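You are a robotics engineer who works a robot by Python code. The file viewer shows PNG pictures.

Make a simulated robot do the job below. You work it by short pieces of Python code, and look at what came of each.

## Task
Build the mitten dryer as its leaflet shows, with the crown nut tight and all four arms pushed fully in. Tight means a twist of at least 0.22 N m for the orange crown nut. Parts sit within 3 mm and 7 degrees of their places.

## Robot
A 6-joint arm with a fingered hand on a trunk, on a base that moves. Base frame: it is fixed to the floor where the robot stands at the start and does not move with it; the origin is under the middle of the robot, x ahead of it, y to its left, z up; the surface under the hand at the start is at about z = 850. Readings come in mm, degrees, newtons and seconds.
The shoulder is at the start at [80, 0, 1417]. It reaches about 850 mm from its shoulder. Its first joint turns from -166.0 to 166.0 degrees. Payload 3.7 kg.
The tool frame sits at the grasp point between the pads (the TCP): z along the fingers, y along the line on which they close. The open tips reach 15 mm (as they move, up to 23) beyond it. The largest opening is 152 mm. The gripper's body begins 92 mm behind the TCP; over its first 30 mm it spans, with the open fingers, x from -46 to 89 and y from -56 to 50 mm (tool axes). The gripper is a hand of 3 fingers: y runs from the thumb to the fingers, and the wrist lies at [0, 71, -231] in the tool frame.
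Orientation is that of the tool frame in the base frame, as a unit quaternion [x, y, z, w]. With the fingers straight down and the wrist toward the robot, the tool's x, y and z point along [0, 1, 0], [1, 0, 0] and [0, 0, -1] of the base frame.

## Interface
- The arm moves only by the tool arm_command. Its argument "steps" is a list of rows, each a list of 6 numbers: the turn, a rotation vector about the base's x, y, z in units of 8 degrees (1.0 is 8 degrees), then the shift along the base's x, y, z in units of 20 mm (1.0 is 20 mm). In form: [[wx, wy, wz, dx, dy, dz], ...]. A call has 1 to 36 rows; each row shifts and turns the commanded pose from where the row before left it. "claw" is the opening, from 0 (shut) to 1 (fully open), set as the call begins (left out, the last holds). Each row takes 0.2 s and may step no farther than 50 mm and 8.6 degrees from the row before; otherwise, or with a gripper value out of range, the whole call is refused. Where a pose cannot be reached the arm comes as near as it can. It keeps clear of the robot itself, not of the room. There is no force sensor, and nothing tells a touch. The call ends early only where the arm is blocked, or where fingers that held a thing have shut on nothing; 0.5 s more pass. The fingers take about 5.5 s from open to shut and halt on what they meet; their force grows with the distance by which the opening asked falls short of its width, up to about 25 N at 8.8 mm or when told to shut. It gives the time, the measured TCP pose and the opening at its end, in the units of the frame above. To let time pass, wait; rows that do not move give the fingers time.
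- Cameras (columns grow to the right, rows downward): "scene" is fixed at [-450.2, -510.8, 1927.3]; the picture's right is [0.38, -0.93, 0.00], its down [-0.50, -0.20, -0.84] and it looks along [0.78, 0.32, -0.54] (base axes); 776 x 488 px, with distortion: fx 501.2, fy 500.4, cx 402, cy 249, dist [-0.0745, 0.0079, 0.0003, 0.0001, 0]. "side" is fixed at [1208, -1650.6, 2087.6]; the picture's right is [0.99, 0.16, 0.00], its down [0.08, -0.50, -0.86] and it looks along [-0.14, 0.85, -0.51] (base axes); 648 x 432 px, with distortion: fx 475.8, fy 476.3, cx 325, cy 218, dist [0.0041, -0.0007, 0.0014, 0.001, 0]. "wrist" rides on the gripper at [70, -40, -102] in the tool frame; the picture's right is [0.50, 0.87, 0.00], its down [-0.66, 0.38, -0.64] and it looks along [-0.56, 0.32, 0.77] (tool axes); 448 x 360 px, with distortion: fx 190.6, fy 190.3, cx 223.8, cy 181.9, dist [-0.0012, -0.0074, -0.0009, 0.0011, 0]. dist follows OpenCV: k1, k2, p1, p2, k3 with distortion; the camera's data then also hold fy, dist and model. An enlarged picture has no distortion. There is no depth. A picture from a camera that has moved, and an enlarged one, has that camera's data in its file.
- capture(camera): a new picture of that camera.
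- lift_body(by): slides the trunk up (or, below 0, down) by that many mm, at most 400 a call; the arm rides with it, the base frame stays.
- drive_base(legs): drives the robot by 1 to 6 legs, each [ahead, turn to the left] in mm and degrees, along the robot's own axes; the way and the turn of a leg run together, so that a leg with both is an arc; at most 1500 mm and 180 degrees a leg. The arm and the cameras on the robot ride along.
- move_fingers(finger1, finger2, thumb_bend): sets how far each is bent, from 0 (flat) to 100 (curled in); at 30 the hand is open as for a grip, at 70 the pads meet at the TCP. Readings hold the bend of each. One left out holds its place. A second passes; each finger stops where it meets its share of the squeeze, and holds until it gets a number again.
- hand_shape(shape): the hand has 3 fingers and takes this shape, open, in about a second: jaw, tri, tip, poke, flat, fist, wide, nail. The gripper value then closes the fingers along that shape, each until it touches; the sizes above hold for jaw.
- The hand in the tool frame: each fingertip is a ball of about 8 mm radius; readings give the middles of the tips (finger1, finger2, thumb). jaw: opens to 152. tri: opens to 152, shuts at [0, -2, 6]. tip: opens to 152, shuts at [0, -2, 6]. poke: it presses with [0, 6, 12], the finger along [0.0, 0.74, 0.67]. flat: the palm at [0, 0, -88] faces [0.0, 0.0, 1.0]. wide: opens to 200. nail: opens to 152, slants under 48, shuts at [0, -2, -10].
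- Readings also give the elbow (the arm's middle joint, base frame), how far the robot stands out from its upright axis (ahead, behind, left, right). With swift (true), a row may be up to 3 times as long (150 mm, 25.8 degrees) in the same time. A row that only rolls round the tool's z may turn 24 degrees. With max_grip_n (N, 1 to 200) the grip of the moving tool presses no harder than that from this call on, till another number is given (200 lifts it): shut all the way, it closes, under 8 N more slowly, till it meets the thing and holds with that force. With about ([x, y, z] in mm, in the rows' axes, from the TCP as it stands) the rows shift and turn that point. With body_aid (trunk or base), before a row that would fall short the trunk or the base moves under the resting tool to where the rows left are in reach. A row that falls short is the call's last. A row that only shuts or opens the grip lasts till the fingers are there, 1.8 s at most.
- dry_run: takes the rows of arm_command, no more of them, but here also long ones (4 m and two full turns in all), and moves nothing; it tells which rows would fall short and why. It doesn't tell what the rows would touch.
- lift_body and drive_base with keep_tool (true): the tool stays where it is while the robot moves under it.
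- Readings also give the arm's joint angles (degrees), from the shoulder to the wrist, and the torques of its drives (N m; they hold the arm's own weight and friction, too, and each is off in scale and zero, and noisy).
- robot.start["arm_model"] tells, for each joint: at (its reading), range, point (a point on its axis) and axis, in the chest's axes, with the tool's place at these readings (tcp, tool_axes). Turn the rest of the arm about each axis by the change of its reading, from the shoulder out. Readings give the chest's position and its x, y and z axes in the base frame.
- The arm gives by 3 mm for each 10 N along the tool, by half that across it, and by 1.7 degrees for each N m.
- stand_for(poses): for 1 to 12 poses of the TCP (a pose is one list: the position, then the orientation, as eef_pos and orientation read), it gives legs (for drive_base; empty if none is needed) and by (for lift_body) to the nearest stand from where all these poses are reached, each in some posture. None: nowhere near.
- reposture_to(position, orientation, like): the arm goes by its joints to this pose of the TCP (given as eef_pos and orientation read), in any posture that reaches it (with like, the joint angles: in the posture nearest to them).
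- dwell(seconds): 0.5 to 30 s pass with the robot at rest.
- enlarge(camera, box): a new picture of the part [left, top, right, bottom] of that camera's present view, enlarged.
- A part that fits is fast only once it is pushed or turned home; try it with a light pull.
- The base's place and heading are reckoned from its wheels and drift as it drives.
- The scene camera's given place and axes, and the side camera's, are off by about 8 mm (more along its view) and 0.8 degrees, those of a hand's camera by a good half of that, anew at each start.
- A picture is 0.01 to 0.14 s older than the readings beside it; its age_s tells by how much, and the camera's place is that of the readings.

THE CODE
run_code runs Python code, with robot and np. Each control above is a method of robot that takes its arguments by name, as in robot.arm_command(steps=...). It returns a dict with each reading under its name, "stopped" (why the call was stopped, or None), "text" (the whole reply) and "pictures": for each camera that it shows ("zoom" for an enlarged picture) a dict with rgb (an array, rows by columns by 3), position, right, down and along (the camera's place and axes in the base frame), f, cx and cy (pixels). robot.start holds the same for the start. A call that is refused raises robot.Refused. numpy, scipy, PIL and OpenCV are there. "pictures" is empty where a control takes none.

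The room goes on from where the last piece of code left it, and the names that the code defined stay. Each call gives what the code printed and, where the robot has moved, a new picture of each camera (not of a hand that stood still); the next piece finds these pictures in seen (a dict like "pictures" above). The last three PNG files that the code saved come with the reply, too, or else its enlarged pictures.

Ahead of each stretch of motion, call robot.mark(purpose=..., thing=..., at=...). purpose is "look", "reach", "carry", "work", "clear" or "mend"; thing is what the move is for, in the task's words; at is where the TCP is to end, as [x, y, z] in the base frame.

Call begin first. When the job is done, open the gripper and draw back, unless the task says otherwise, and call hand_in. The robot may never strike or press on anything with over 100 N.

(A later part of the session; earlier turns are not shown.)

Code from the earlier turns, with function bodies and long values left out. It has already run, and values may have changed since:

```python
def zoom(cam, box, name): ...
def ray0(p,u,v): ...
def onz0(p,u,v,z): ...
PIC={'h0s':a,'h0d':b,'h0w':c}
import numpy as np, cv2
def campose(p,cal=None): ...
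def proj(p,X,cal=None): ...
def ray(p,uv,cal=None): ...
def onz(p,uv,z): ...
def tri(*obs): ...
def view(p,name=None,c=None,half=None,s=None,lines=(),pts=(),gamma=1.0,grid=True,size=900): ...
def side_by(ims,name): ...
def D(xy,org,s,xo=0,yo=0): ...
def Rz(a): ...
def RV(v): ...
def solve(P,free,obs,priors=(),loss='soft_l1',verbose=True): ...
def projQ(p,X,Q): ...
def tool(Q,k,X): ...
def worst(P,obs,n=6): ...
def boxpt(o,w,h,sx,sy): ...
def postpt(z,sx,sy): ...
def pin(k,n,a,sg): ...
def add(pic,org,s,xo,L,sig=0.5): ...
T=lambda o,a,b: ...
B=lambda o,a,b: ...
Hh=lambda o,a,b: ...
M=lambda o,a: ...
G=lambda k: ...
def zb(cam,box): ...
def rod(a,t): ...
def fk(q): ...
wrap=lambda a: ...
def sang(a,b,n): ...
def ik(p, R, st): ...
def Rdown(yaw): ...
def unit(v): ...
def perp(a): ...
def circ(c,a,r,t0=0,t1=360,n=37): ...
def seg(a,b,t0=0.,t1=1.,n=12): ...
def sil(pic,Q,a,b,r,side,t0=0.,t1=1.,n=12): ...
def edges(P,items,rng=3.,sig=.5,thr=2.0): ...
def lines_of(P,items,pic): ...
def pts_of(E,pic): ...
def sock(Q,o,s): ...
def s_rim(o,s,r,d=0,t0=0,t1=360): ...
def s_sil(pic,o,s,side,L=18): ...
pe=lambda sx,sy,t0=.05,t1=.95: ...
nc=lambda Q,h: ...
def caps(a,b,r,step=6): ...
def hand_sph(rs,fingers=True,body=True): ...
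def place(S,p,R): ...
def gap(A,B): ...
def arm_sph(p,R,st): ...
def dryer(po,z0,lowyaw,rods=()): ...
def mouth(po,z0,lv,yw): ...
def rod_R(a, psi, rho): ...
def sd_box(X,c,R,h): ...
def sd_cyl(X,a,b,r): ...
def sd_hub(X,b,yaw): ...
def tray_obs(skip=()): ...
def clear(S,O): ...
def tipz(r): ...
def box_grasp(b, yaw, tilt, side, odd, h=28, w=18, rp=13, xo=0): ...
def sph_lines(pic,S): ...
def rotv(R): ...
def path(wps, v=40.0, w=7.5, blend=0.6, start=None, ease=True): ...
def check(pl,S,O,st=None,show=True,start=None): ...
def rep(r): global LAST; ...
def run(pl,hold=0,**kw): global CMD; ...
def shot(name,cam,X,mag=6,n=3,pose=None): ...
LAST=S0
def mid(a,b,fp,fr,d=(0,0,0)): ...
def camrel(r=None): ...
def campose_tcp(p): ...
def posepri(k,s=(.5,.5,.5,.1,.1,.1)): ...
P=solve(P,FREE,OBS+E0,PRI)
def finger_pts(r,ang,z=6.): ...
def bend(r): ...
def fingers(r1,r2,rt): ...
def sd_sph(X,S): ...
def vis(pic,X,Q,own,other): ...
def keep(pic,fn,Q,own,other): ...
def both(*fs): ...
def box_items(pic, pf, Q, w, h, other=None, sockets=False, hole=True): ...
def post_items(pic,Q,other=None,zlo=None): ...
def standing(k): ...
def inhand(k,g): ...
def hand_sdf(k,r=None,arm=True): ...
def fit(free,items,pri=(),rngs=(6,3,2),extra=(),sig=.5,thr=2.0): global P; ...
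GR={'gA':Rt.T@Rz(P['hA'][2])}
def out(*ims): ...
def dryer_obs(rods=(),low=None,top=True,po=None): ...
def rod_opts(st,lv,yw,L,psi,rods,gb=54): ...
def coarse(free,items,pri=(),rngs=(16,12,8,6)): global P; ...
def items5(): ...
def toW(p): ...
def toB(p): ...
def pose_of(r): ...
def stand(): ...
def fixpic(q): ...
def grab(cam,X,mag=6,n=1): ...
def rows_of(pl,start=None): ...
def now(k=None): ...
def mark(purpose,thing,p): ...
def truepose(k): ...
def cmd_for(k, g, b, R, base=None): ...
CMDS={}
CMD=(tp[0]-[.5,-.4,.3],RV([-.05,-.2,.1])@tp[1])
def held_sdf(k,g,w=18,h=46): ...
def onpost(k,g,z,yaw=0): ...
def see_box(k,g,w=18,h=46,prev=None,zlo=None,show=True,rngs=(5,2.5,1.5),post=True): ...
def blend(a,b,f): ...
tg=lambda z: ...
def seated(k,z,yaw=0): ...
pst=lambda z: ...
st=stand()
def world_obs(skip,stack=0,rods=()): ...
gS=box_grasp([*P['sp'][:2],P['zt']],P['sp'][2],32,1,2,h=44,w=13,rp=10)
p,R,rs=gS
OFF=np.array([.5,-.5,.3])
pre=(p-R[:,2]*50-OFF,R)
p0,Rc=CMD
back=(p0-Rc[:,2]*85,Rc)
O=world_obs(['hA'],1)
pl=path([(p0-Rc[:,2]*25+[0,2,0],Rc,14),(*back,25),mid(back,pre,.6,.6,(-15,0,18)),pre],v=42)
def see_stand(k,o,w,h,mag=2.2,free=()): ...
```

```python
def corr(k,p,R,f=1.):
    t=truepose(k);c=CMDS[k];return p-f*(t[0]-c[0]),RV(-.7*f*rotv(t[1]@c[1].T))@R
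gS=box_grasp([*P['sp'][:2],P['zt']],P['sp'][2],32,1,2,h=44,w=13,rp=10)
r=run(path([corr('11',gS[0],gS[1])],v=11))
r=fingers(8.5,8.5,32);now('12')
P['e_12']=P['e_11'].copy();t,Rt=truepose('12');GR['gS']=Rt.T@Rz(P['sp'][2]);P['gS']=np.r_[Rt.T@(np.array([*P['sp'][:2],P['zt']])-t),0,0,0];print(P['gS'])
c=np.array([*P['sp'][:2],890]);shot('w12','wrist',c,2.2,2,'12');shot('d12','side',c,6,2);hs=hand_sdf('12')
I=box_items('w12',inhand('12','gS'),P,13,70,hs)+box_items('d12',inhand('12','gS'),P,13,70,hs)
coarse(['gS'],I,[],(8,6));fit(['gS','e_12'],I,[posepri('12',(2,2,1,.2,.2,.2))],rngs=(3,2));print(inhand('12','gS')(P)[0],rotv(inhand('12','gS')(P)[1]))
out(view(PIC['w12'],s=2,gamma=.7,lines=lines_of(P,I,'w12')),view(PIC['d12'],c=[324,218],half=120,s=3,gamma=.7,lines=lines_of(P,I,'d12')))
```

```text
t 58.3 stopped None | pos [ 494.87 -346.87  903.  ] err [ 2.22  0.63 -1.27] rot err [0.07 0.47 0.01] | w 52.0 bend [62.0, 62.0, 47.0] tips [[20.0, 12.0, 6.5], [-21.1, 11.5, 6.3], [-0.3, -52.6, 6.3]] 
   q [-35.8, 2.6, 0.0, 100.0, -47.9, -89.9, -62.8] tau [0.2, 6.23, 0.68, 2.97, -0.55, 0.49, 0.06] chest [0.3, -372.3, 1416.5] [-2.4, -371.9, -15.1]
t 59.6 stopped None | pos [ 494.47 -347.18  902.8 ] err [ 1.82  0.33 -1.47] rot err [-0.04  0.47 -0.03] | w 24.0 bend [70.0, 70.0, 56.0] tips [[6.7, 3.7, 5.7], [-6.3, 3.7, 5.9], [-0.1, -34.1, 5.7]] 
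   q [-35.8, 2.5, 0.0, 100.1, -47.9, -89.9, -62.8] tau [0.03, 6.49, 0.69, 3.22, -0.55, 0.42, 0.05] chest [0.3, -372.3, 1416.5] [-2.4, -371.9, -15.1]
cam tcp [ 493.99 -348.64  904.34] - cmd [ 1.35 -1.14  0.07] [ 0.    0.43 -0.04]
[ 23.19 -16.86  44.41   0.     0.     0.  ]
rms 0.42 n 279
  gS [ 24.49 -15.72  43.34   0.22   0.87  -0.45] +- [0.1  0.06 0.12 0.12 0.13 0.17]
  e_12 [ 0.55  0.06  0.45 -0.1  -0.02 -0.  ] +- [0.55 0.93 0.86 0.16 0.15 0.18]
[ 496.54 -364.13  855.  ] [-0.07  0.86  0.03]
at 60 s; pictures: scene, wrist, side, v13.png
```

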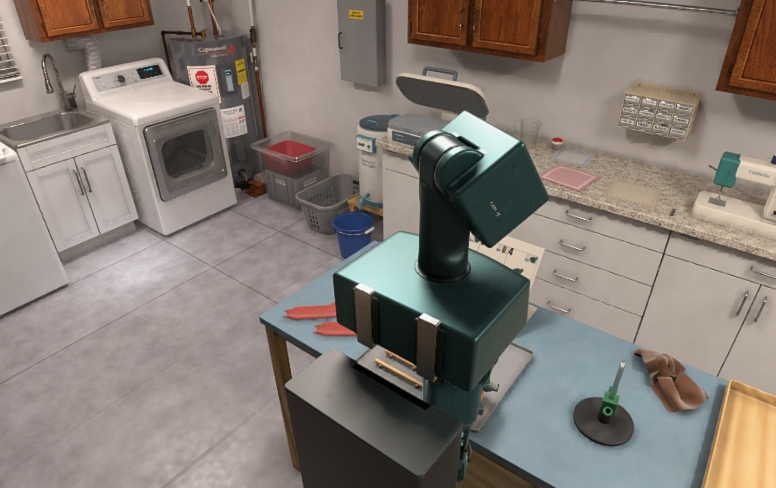

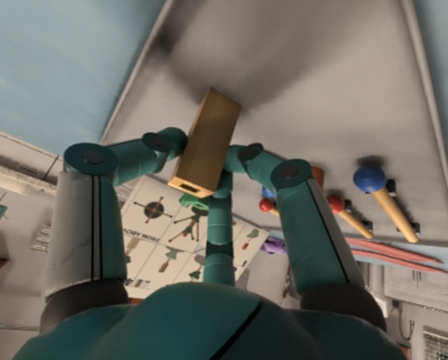

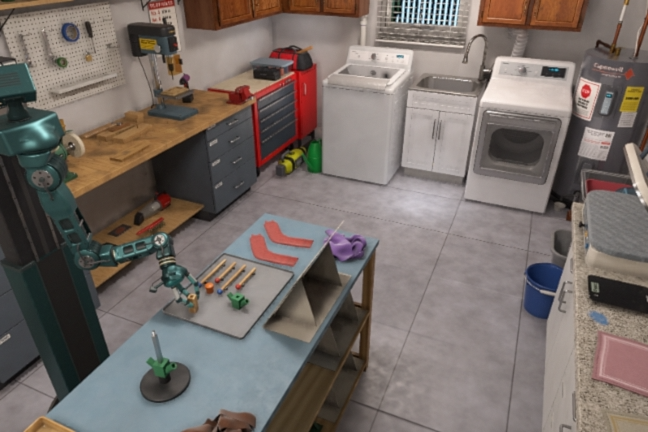

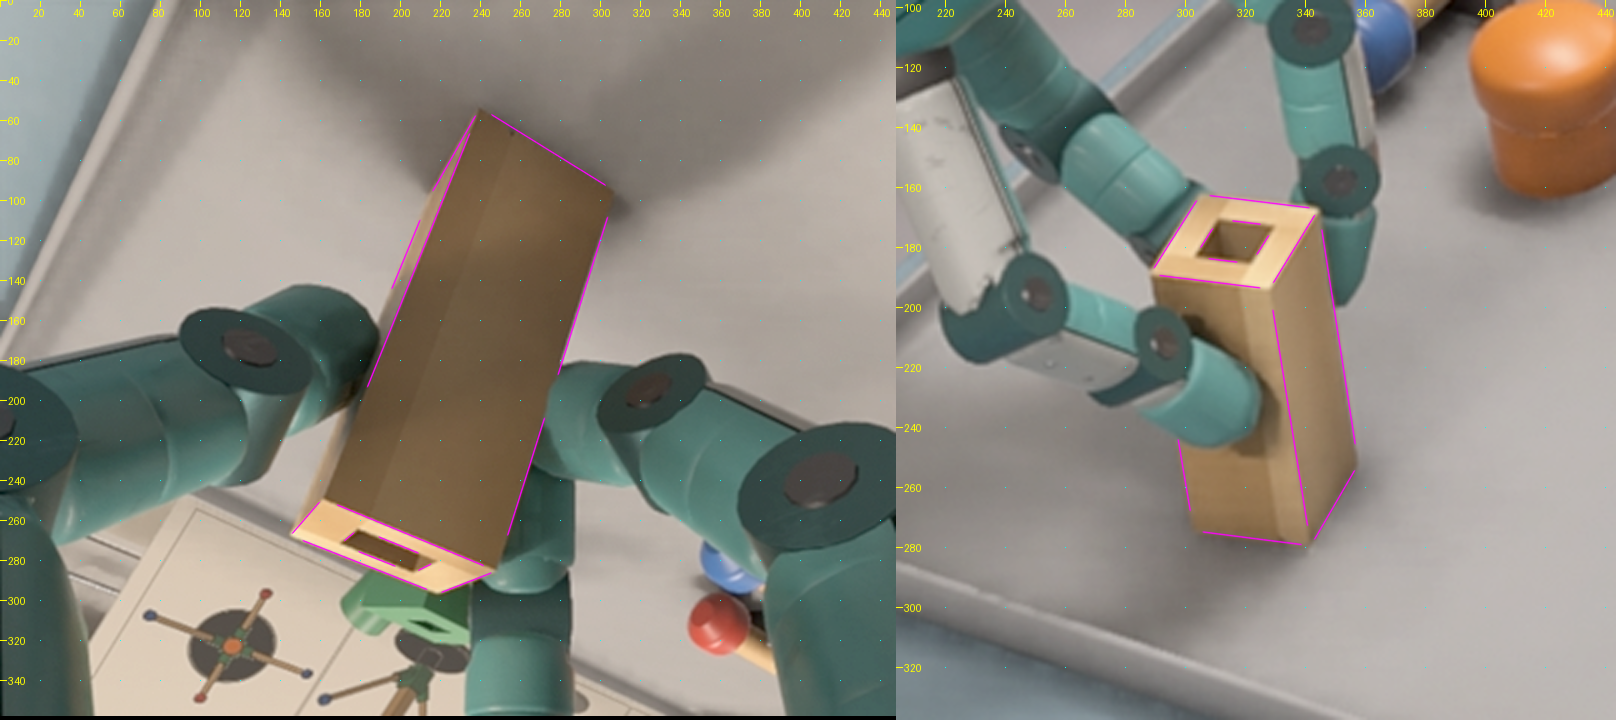

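```python
ab=onpost('12','gS',1083);ab=(ab[0]+[.9,1.6,0],ab[1]);p0,Rc=CMD
pl=path([(p0+[0,-3,30],Rc,18),(ab[0]+[-8,120,-15],mid(CMD,ab,.7,.75)[1]),(ab[0]+[0,55,4],ab[1]),(*ab,25)],v=42)
held=np.array([[*(P['gS'][:3]+GR['gS']@[a*13,b*13,0]),0] for a in (-1,0,1) for b in (-1,0,1)])
check(pl[2:],np.vstack([hand_sph([8,8,34]),held]),world_obs(['hA','sp'],1),show=False,start=pl[1]);d=robot.dry_run(steps=rows_of(pl))['text'];print(d)
if d.startswith('every'):
    mark('carry','spacer',onpost('12','gS',946)[0]);r=run(pl);P['e_x']=P['e_7'].copy();I=see_box('13','gS',13,70,prev='x',zlo=946)
```

```text
rows 12 min margin 12 hand (7.0, 'post') arm (158.0, 'top') max dq 7
every row is in reach
fingertips at the last pose, as now bent (base frame): [[531.0, -681.0, 1123.0], [543.0, -682.0, 1130.0], [532.0, -719.0, 1126.0]]
t 63.0 stopped None | pos [ 538.88 -681.48 1131.6 ] err [ 1.06 -1.45 -0.63] rot err [-0.11  0.35 -0.07] | w 24.1 bend [70.0, 70.0, 56.0] tips [[8.1, 4.8, 4.8], [-7.9, 5.4, 5.1], [0.1, -32.8, 6.3]] 
   q [16.2, 31.8, 0.0, 109.3, -24.8, -95.9, -114.7] tau [-0.5, 12.37, 0.53, 3.24, -0.15, 0.91, 0.11] chest [0.3, -372.3, 1416.5] [-2.4, -371.9, -15.1]
cam tcp [ 540.42 -681.49 1132.32] - cmd [ 2.6  -1.46  0.1 ] [-0.03  0.39 -0.08]
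rms 0.35 n 571
  gS [ 25.71 -13.85  41.88  -1.62   2.81  -0.4 ] +- [0.09 0.05 0.14 0.11 0.13 0.17]
  e_13 [-1.28 -1.44  0.74 -0.14  0.05  0.21] +- [0.19 0.08 0.13 0.06 0.12 0.22]
  po [ 539.38 -698.64   -6.99] +- [0.07 0.05 0.24]
held at [ 538.39 -696.68 1083.9 ] [ 1.57  1.86 -5.98] off post [-0.99  1.96] true-cmd [ 1.32 -2.9   0.84]
at 63 s; pictures: scene, wrist, side, v14.png
```

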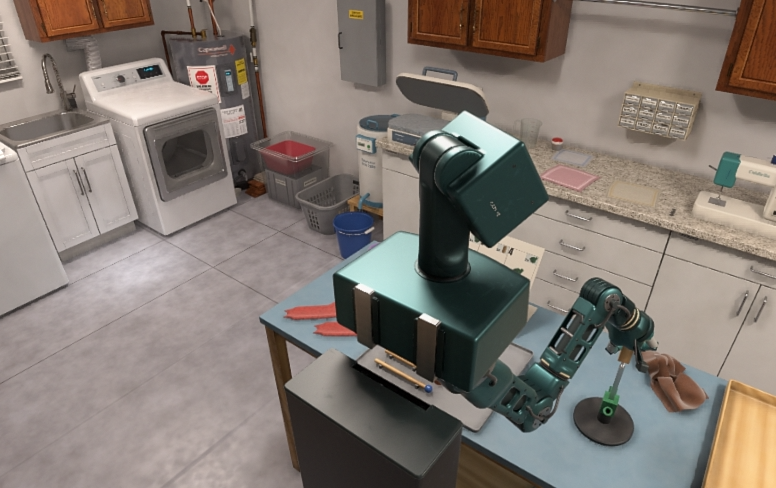

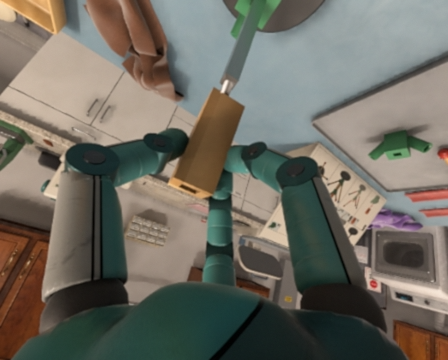

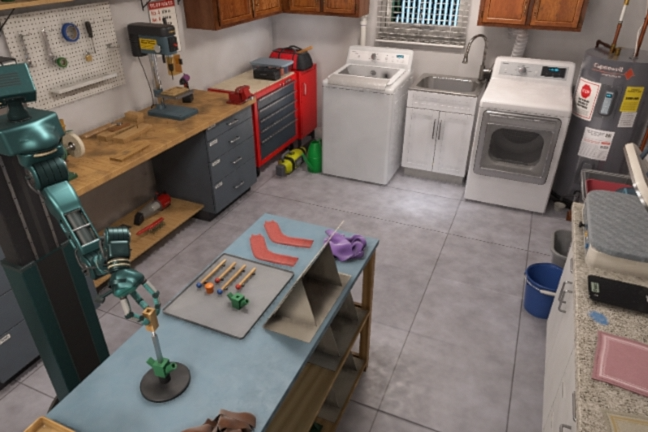

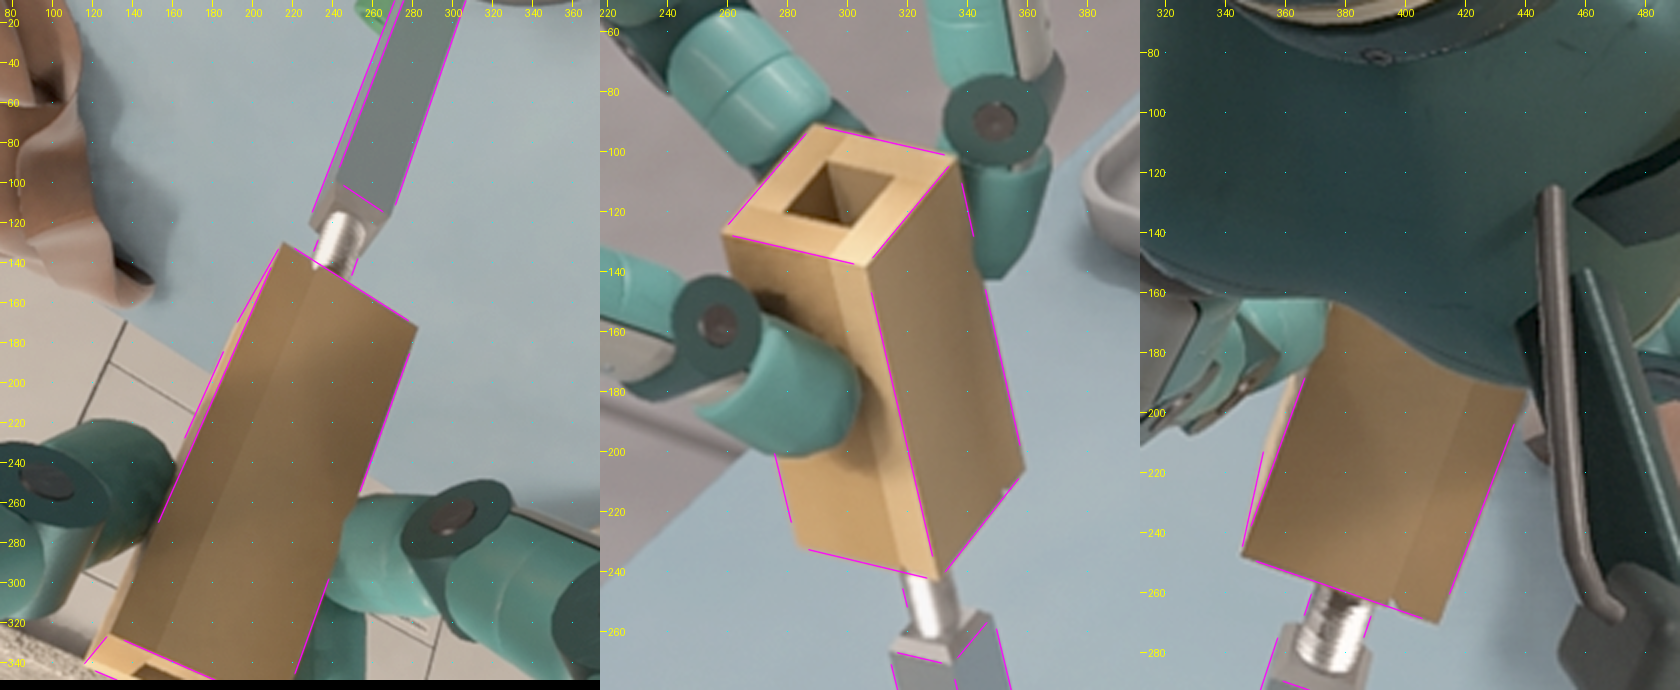

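```python
r=run(path([(*onpost('13','gS',1079),4),(*onpost('13','gS',1063.5),6)],w=2));I=see_box('14','gS',13,70,prev='13',zlo=946)
```

```text
t 64.7 stopped None | pos [ 538.98 -681.48 1110.2 ] err [ 1.34 -0.92 -1.09] rot err [0.18 0.49 0.06] | w 24.1 bend [70.0, 70.0, 56.0] tips [[8.1, 4.8, 4.8], [-7.9, 5.4, 5.1], [0.1, -32.8, 6.3]] 
   q [15.6, 27.8, 0.0, 109.4, -26.0, -90.7, -111.5] tau [-0.11, 11.85, 0.7, 3.77, 0.01, 1.0, 0.07] chest [0.3, -372.4, 1416.5] [-2.4, -371.9, -15.1]
cam tcp [ 539.2  -681.29 1110.68] - cmd [ 1.56 -0.72 -0.6 ] [ 0.19  0.47 -0.03]
rms 0.35 n 550
  gS [ 25.7  -13.81  41.97  -1.68   2.88  -0.44] +- [0.1  0.06 0.14 0.12 0.14 0.17]
  e_14 [-0.67 -1.32  0.83 -0.16  0.05  0.08] +- [0.21 0.08 0.13 0.07 0.13 0.21]
  po [ 539.56 -698.78   -7.27] +- [0.11 0.06 0.28]
held at [ 539.   -697.59 1062.65] [ 0.21  0.15 -7.  ] off post [-0.56  1.19] true-cmd [ 0.89 -2.04  0.23]
at 65 s; pictures: scene, wrist, side, v15.png
```

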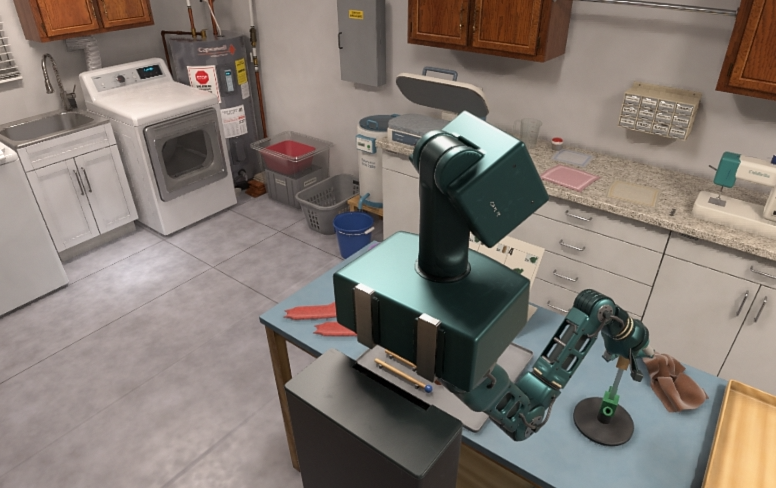

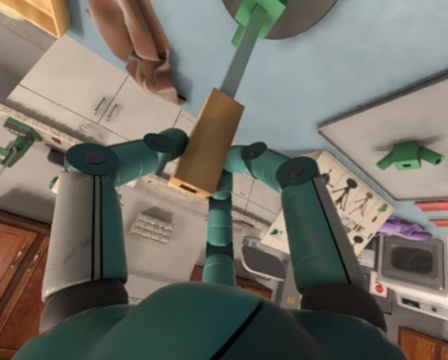

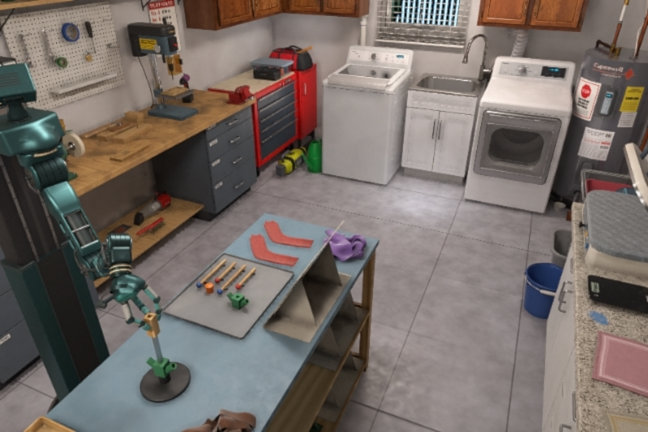

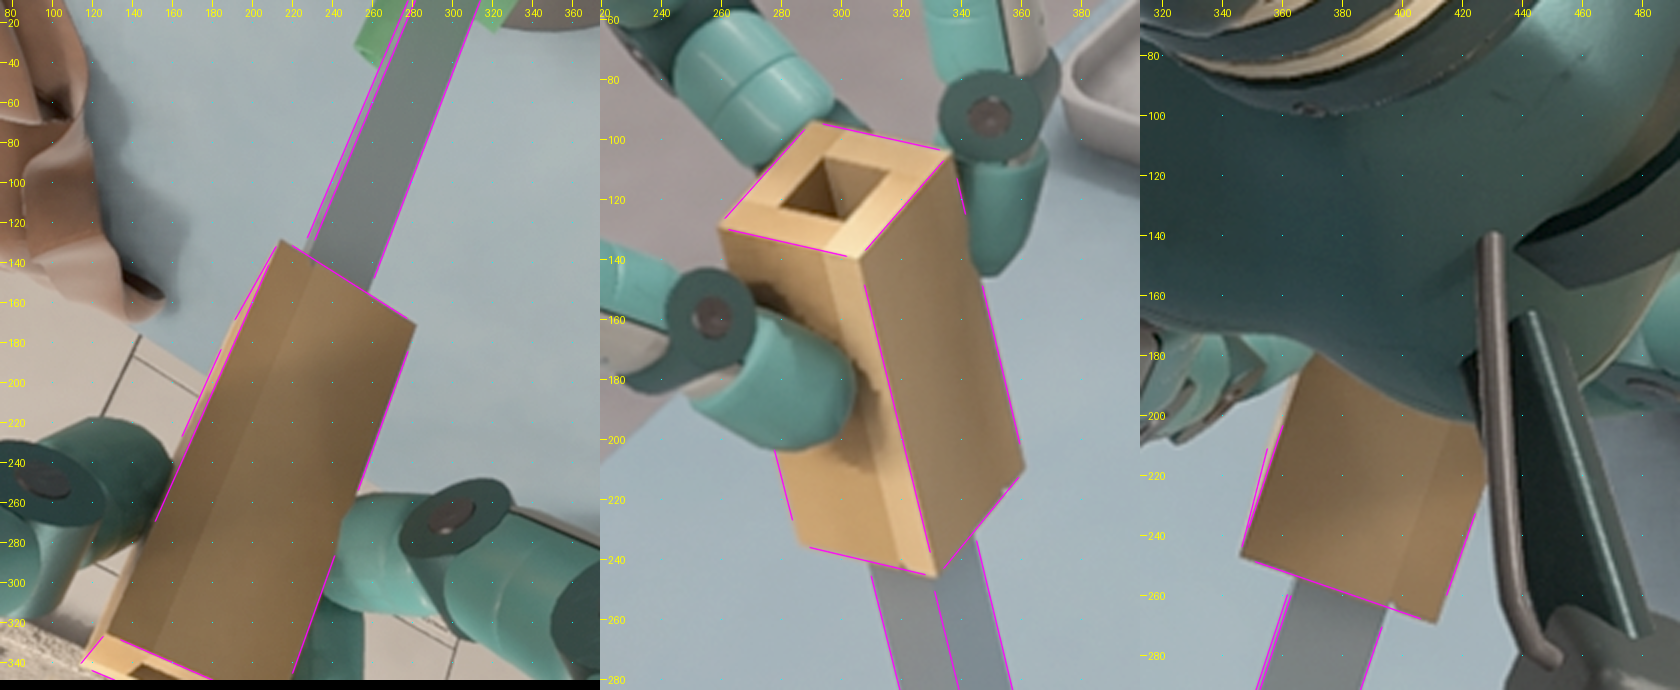

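```python
tg=lambda z: blend(onpost('13','gS',z),onpost('14','gS',z),.8)
r=run(path([(*tg(1061.5),2),(*tg(1052),3),(*tg(1036),6)]));I=see_box('15','gS',13,70,prev='14',zlo=946,rngs=(7,4,2))
```

```text
t 67.0 stopped None | pos [ 538.78 -681.98 1083.1 ] err [ 0.69 -0.59 -1.32] rot err [0.09 0.49 0.02] | w 26.2 bend [69.0, 70.0, 56.0] tips [[8.5, 5.7, 6.5], [-7.9, 5.4, 5.1], [-0.1, -35.7, 6.3]] 
   q [15.4, 25.0, 0.0, 107.2, -26.5, -86.1, -109.0] tau [-0.81, 11.64, 0.74, 3.42, -0.22, 0.9, 0.11] chest [0.3, -372.5, 1416.4] [-2.4, -371.9, -15.1]
cam tcp [ 539.61 -681.41 1085.14] - cmd [ 1.52 -0.02  0.72] [-0.01  0.59 -0.04]
rms 0.66 n 491
  gS [ 25.47 -14.44  42.75  -2.09   1.95  -1.45] +- [0.1  0.07 0.15 0.15 0.14 0.21]
  e_15 [-0.68 -1.17 -0.86 -0.27  0.12 -0.47] +- [0.22 0.09 0.14 0.08 0.14 0.29]
  po [ 539.56 -698.78   -6.65] +- [0.11 0.07 0.39]
held at [ 539.66 -698.74 1035.04] [-0.56 -0.72 -6.76] off post [0.11 0.04] true-cmd [ 0.84 -1.2  -0.15]
at 67 s; pictures: scene, wrist, side, v16.png
```

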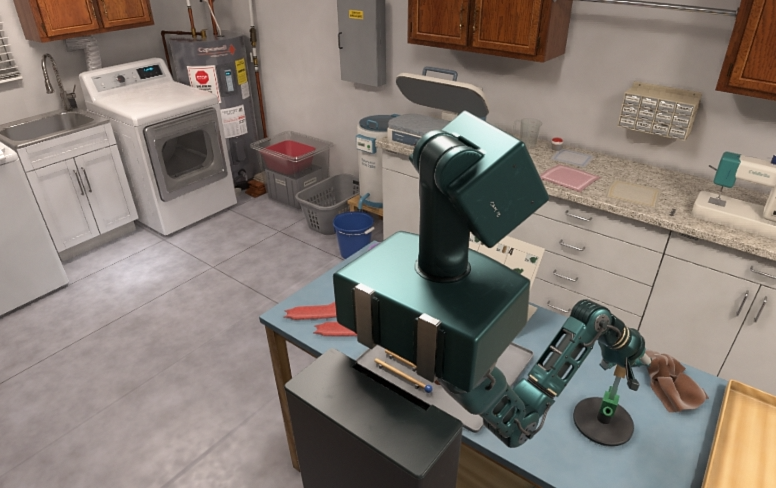

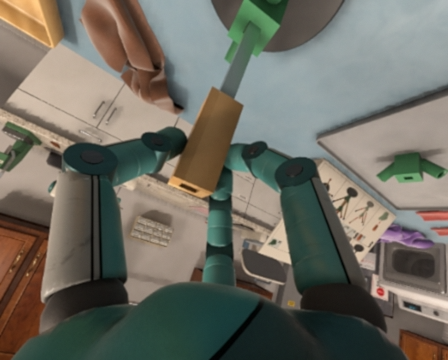

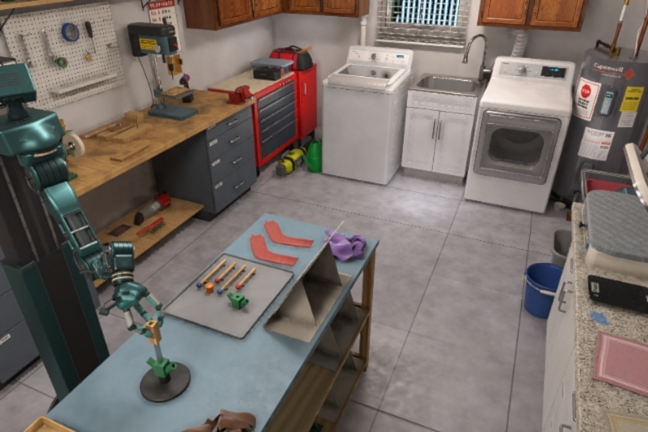

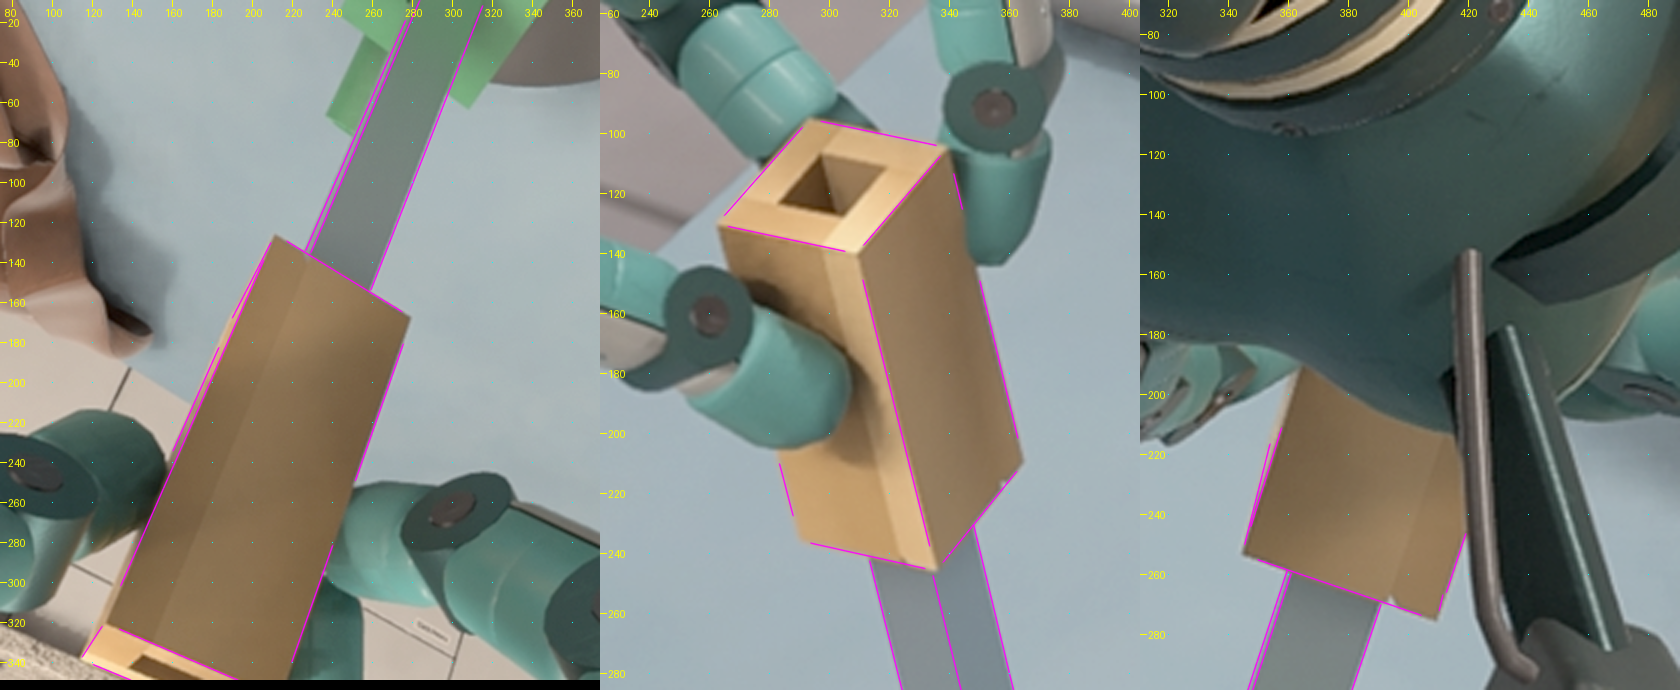

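```python
P['po']=np.array([539.45,-698.68,-7.05]);p0,Rc=CMD
r=run(path([(p0+[0,-.4,-82],Rc,12),(p0+[0,-.5,-90.5],Rc,4)]));now('16')
P['zS']=946.;P['yS']=0.
shot('d16','side',[*P['po'][:2],965],6,2);shot('w16','wrist',[*P['po'][:2],960],2,2,'16')
I=box_items('d16',seated('S','zS'),P,13,70,both(hand_sdf('16'),pst(1016),world_obs([],1)['h0'] and None),False,False)
fit(['zS','yS'],I)
out(view(PIC['w16'],s=2,gamma=.7),view(PIC['d16'],c=[324,218],half=120,s=3,gamma=.7,lines=lines_of(P,I,'d16')))
```

```text
t 70.0 stopped None | pos [ 539.58 -683.28  993.8 ] err [ 1.49 -1.39 -0.12] rot err [ 0.14  0.62 -0.08] | w 25.6 bend [68.0, 67.0, 56.0] tips [[11.5, 5.7, 5.8], [-10.7, 7.5, 7.5], [0.3, -32.9, 4.5]] 
   q [15.5, 18.7, 0.0, 96.1, -28.2, -70.7, -100.9] tau [-2.05, 12.33, 0.72, 4.15, 0.54, 0.79, 0.17] chest [-1.8, -374.0, 1416.6] [-2.4, -371.9, -15.1]
cam tcp [ 539.09 -684.    994.71] - cmd [ 1.   -2.11  0.79] [ 0.1   0.62 -0.03]
rms 0.66 n 102
  zS 947.11 +- 0.09
  yS 0.75 +- 0.32
at 70 s; pictures: scene, wrist, side, v17.png
```

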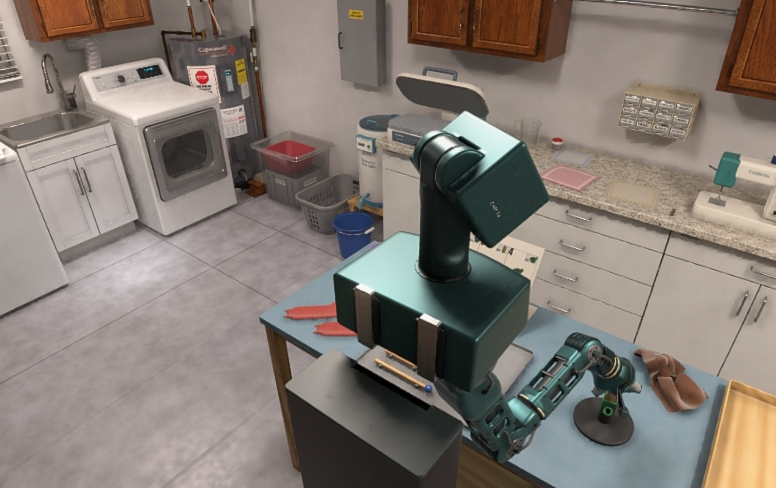

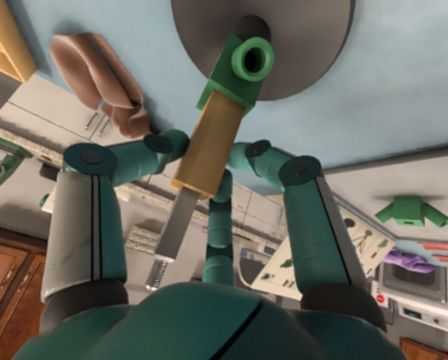

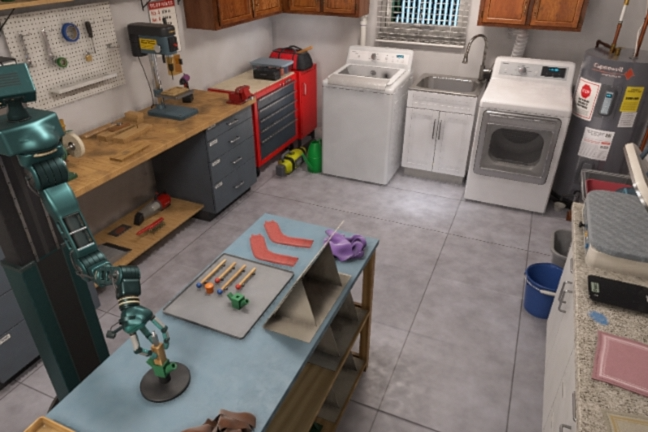

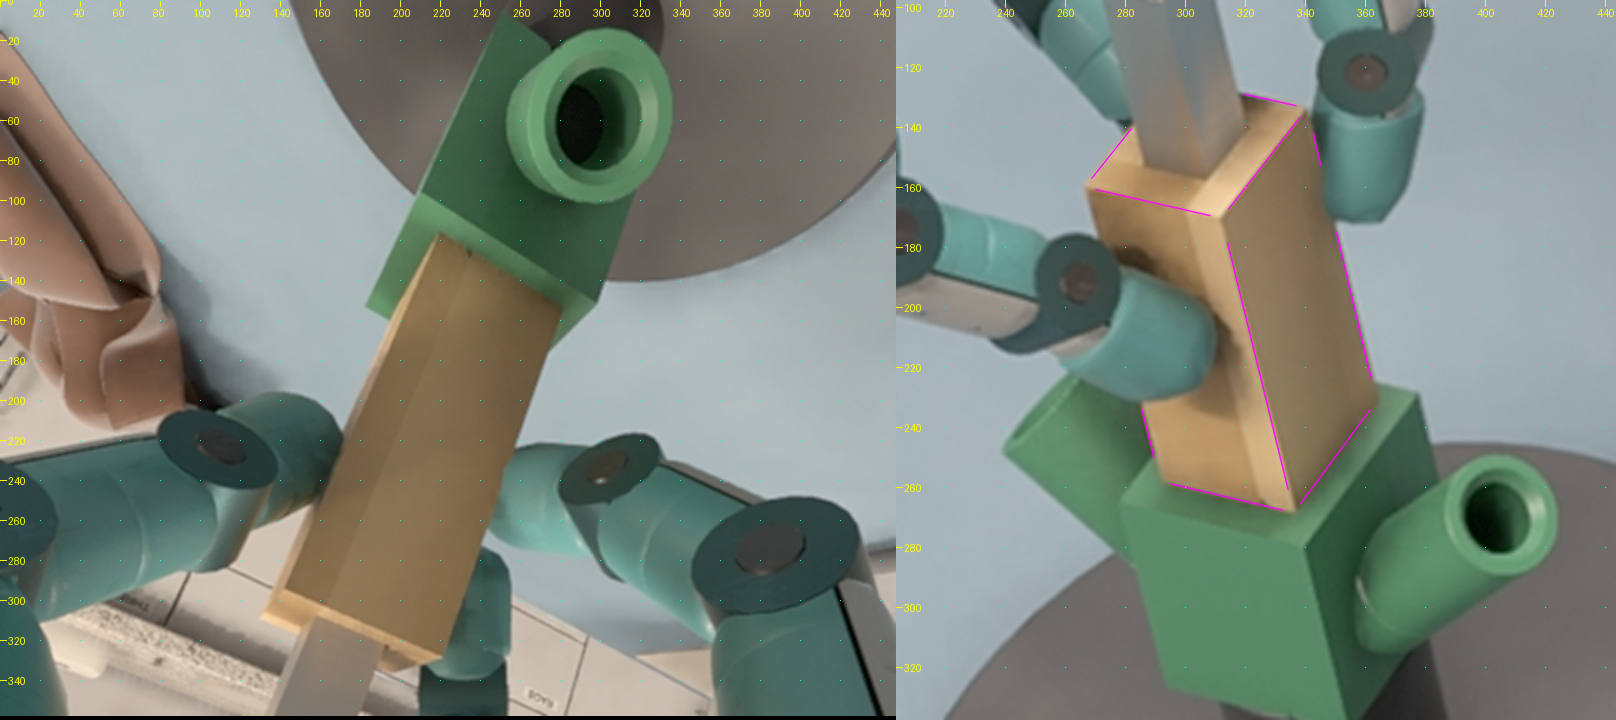

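```python
p0,Rc=CMD;back=(p0-Rc[:,2]*80,Rc)
mark('clear','spacer',back[0]);r=fingers(22,22,51);now('17')
shot('d17','side',[*P['po'][:2],965],6,2);hs=hand_sdf('17');O=world_obs(['hA','sp'],2)
I=box_items('d17',seated('S','zS'),P,13,70,both(hs,pst(1016)),False,False)+box_items('d17',seated('A','zA'),P,18,46,both(hs,O['spc']),True,False)
fit(['zS','yS','zA','yA'],I)
def jmid(a,b,fs,lift=0,st=None):
    st=stand() if st is None else st;qa,qb=arm_sph(*a[:2],st)[1],arm_sph(*b[:2],st)[1];res=[]
    for f in fs:
        p,R,_,_=fk(qa+(qb-qa)*f);res.append((st[:3]+Rz(st[3])@p+[0,0,lift*np.sin(np.pi*f)],Rz(st[3])@R))
    return res
gB=box_grasp([*P['hB'][:2],P['zt']],P['hB'][2],24,-1,2,h=28);p,R,rs=gB
OFF=np.array([1.3,-1.2,-.5]);pre=(p-R[:,2]*48-OFF,R)
J=jmid(back,pre,(.25,.5,.75));print([j[0] for j in J])
J=[(back[0]+(pre[0]-back[0])*f+np.array([-45,0,10])*np.sin(np.pi*f),j[1]) for f,j in zip((.25,.5,.75),J)]
pl=path([(p0-Rc[:,2]*25,Rc,16),(*back,28),*J,pre],v=42,w=8.2)
check(pl,hand_sph([23,23,52]),O);print(robot.dry_run(steps=rows_of(pl))['text'])
```

```text
t 71.5 stopped None | pos [ 539.28 -681.98  992.7 ] err [ 1.19 -0.09 -1.22] rot err [0.09 0.49 0.02] | w 52.2 bend [62.0, 62.0, 47.0] tips [[21.0, 12.5, 6.2], [-20.6, 11.9, 5.7], [-0.5, -52.0, 6.3]] 
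   q [15.4, 18.6, 0.0, 96.0, -28.2, -70.6, -100.7] tau [-0.49, 10.4, 0.9, 3.75, -0.14, 0.83, 0.08] chest [-3.0, -372.0, 1416.6] [-2.4, -371.9, -15.1]
cam tcp [ 541.1  -682.21  994.09] - cmd [ 3.01 -0.32  0.16] [0.11 0.59 0.01]
rms 0.61 n 258
  zS 946.37 +- 0.09
  yS 1.42 +- 0.32
  zA 899.87 +- 0.08
  yA 0.31 +- 0.13
[array([ 622.03, -586.23, 1090.06]), array([ 682.64, -527.44, 1092.4 ]), array([ 686.8 , -456.27, 1021.8 ])]
[ 535. -681.  998.] margin 44 [  16.   18.   98.  -28.  -71. -101.] (5.4, 'spc') (147.8, 'post')
[ 527. -680. 1009.] margin 42 [  16.   17.  101.  -27.  -73. -103.] (5.5, 'spc') (160.0, 'post')
[ 515. -678. 1027.] margin 38 [  17.   17.  106.  -26.  -77. -106.] (7.0, 'spc') (179.5, 'post')
[ 501. -674. 1047.] margin 33 [  18.   16.  112.  -25.  -82. -108.] (14.2, 'post') (180.0, 'top')
[ 494. -665. 1056.] margin 31 [  19.   15.  116.  -22.  -84. -106.] (23.1, 'post') (177.2, 'top')
[ 493. -652. 1053.] margin 29 [  19.   13.  118.  -19.  -85. -100.] (33.6, 'post') (172.3, 'top')
[ 493. -638. 1049.] margin 28 [ 20.  10. 119. -15. -84. -93.] (35.6, 'spc') (167.2, 'top')
[ 494. -624. 1045.] margin 27 [ 20.   7. 120. -12. -82. -86.] (35.3, 'spc') (162.6, 'top')
[ 494. -610. 1041.] margin 26 [ 20.   3. 121.  -8. -80. -78.] (37.7, 'spc') (158.9, 'top')
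[ 494. -596. 1038.] margin 26 [ 20.  -0. 121.  -5. -76. -71.] (46.2, 'spc') (156.3, 'top')
[ 496. -582. 1033.] margin 26 [ 19.  -3. 121.  -3. -74. -63.] (58.1, 'spc') (155.0, 'top')
[ 498. -568. 1029.] margin 26 [ 17.  -5. 121.  -2. -73. -55.] (72.2, 'spc') (154.7, 'top')
[ 501. -555. 1025.] margin 27 [ 15.  -6. 120.  -1. -72. -46.] (88.0, 'spc') (154.6, 'top')
[ 504. -541. 1020.] margin 28 [ 12.  -7. 119.   1. -71. -37.] (102.9, 'h0') (154.7, 'top')
[ 508. -528. 1016.] margin 28 [  9.  -9. 119.   2. -70. -28.] (94.4, 'top') (155.0, 'top')
[ 511. -514. 1011.] margin 29 [  6. -10. 118.   3. -68. -19.] (86.3, 'top') (155.4, 'top')
[ 514. -501. 1007.] margin 30 [  3. -11. 117.   4. -65.  -9.] (79.7, 'top') (155.7, 'top')
[ 520. -487. 1002.] margin 31 [ -1. -10. 116.   4. -65.   1.] (75.7, 'top') (155.5, 'top')
[ 527. -474.  997.] margin 32 [ -5.  -9. 115.   4. -67.  12.] (73.7, 'top') (155.1, 'top')
[ 533. -461.  992.] margin 33 [ -9.  -7. 114.   5. -68.  21.] (73.1, 'top') (154.7, 'top')
[ 540. -448.  987.] margin 35 [-11.  -6. 112.   6. -69.  31.] (73.2, 'top') (154.6, 'top')
[ 547. -435.  981.] margin 36 [-14.  -4. 111.   7. -69.  40.] (74.1, 'top') (154.8, 'top')
[ 554. -422.  976.] margin 38 [-16.  -2. 109.   9. -68.  48.] (72.7, 'top') (155.3, 'top')
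[ 562. -409.  971.] margin 40 [-18.   0. 107.  11. -68.  57.] (71.6, 'top') (156.4, 'top')
[ 570. -396.  966.] margin 42 [-19.   3. 105.  12. -69.  65.] (61.8, 'hB') (158.9, 'top')
[ 579. -383.  960.] margin 44 [-20.   7. 102.  14. -71.  73.] (45.5, 'hB') (162.9, 'top')
[ 589. -371.  955.] margin 44 [-21.  10.  98.  16. -71.  80.] (31.5, 'hB') (168.2, 'top')
[ 598. -358.  949.] margin 43 [-21.  14.  94.  19. -72.  86.] (20.6, 'hB') (174.7, 'top')
[ 607. -346.  944.] margin 44 [-21.  17.  90.  22. -71.  93.] (15.7, 'hB') (182.3, 'top')
[ 616. -333.  938.] margin 46 [-20.  21.  85.  25. -69.  98.] (15.8, 'hB') (190.7, 'top')
[ 624. -323.  934.] margin 47 [-20.  23.  80.  28. -68. 102.] (19.3, 'hB') (198.3, 'top')
[ 627. -319.  932.] margin 48 [-20.  24.  78.  29. -67. 104.] (18.4, 'hB') (201.4, 'top')
rows 32 min margin 26 hand (5.4, 'spc') arm (147.8, 'post') max dq 10
every row is in reach
fingertips at the last pose, as now bent (base frame): [[639.0, -343.0, 935.0], [603.0, -329.0, 918.0], [644.0, -276.0, 926.0]]
at 72 s; pictures: scene, wrist, side, 322_zoom.png, 323_zoom.png
```

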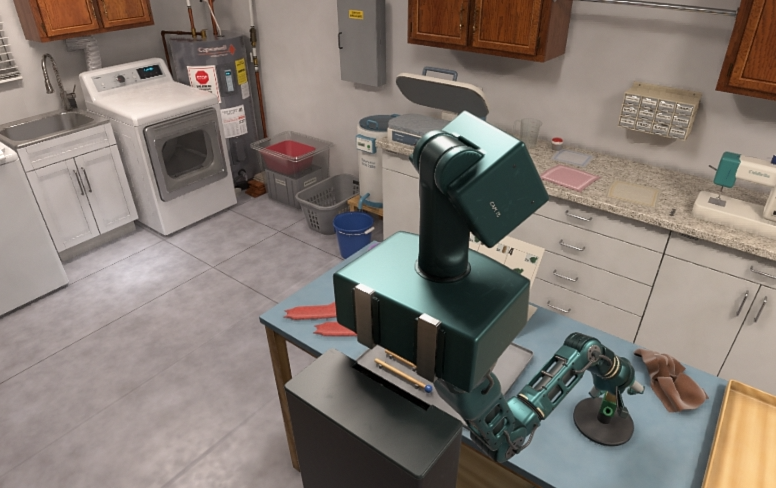

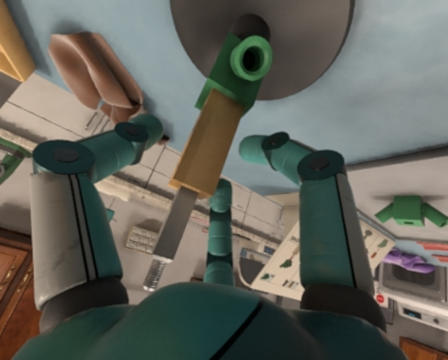

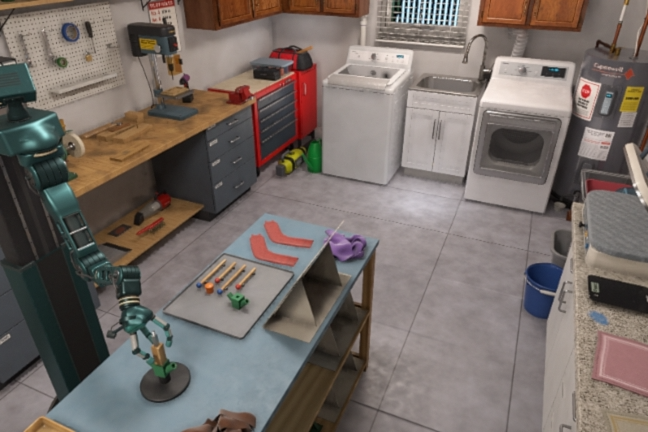

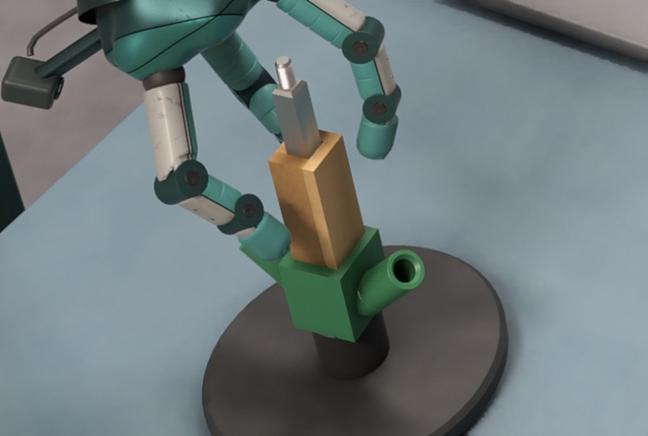

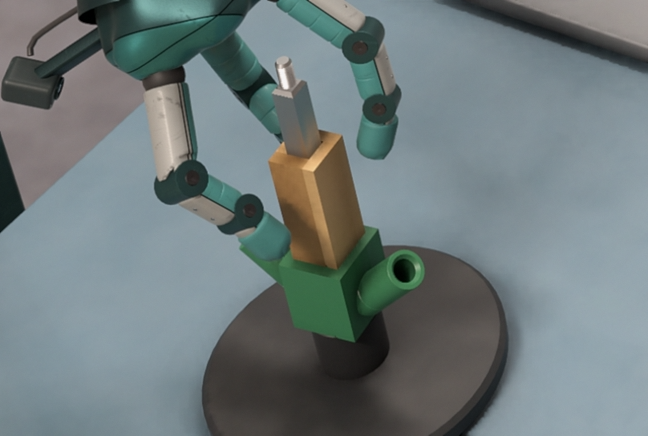

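```python
mark('reach','upper hub',gB[0]);r=run(pl);now('18');see_stand('18','hB',18,46)
```

```text
t 78.3 stopped None | pos [ 629.71 -319.79  931.4 ] err [ 2.8  -0.89 -0.44] rot err [ 0.11 -0.08 -0.32] | w 52.1 bend [62.0, 62.0, 47.0] tips [[21.0, 12.5, 6.2], [-20.6, 11.9, 5.7], [-0.5, -52.0, 6.3]] 
   q [-19.9, 24.6, 0.0, 77.9, 28.9, -66.5, 104.0] tau [0.64, 12.31, 0.82, 3.94, 0.76, 0.54, -0.1] chest [-3.0, -371.9, 1416.6] [-2.4, -371.9, -15.1]
cam tcp [ 629.8  -317.74  932.57] - cmd [2.88 1.15 0.73] [ 0.09 -0.13 -0.23]
rms 0.45 n 431
  e_18 [-1.79 -1.38  0.67  0.13 -0.02  0.01] +- [0.1  0.13 0.23 0.1  0.09 0.11]
  hB [ 655.56 -309.57  -20.63] +- [0.06 0.07 0.11]
true-cmd [ 1.09 -0.22  1.4 ] [ 0.22 -0.15 -0.21]
at 78 s; pictures: scene, wrist, side, v18.png
```

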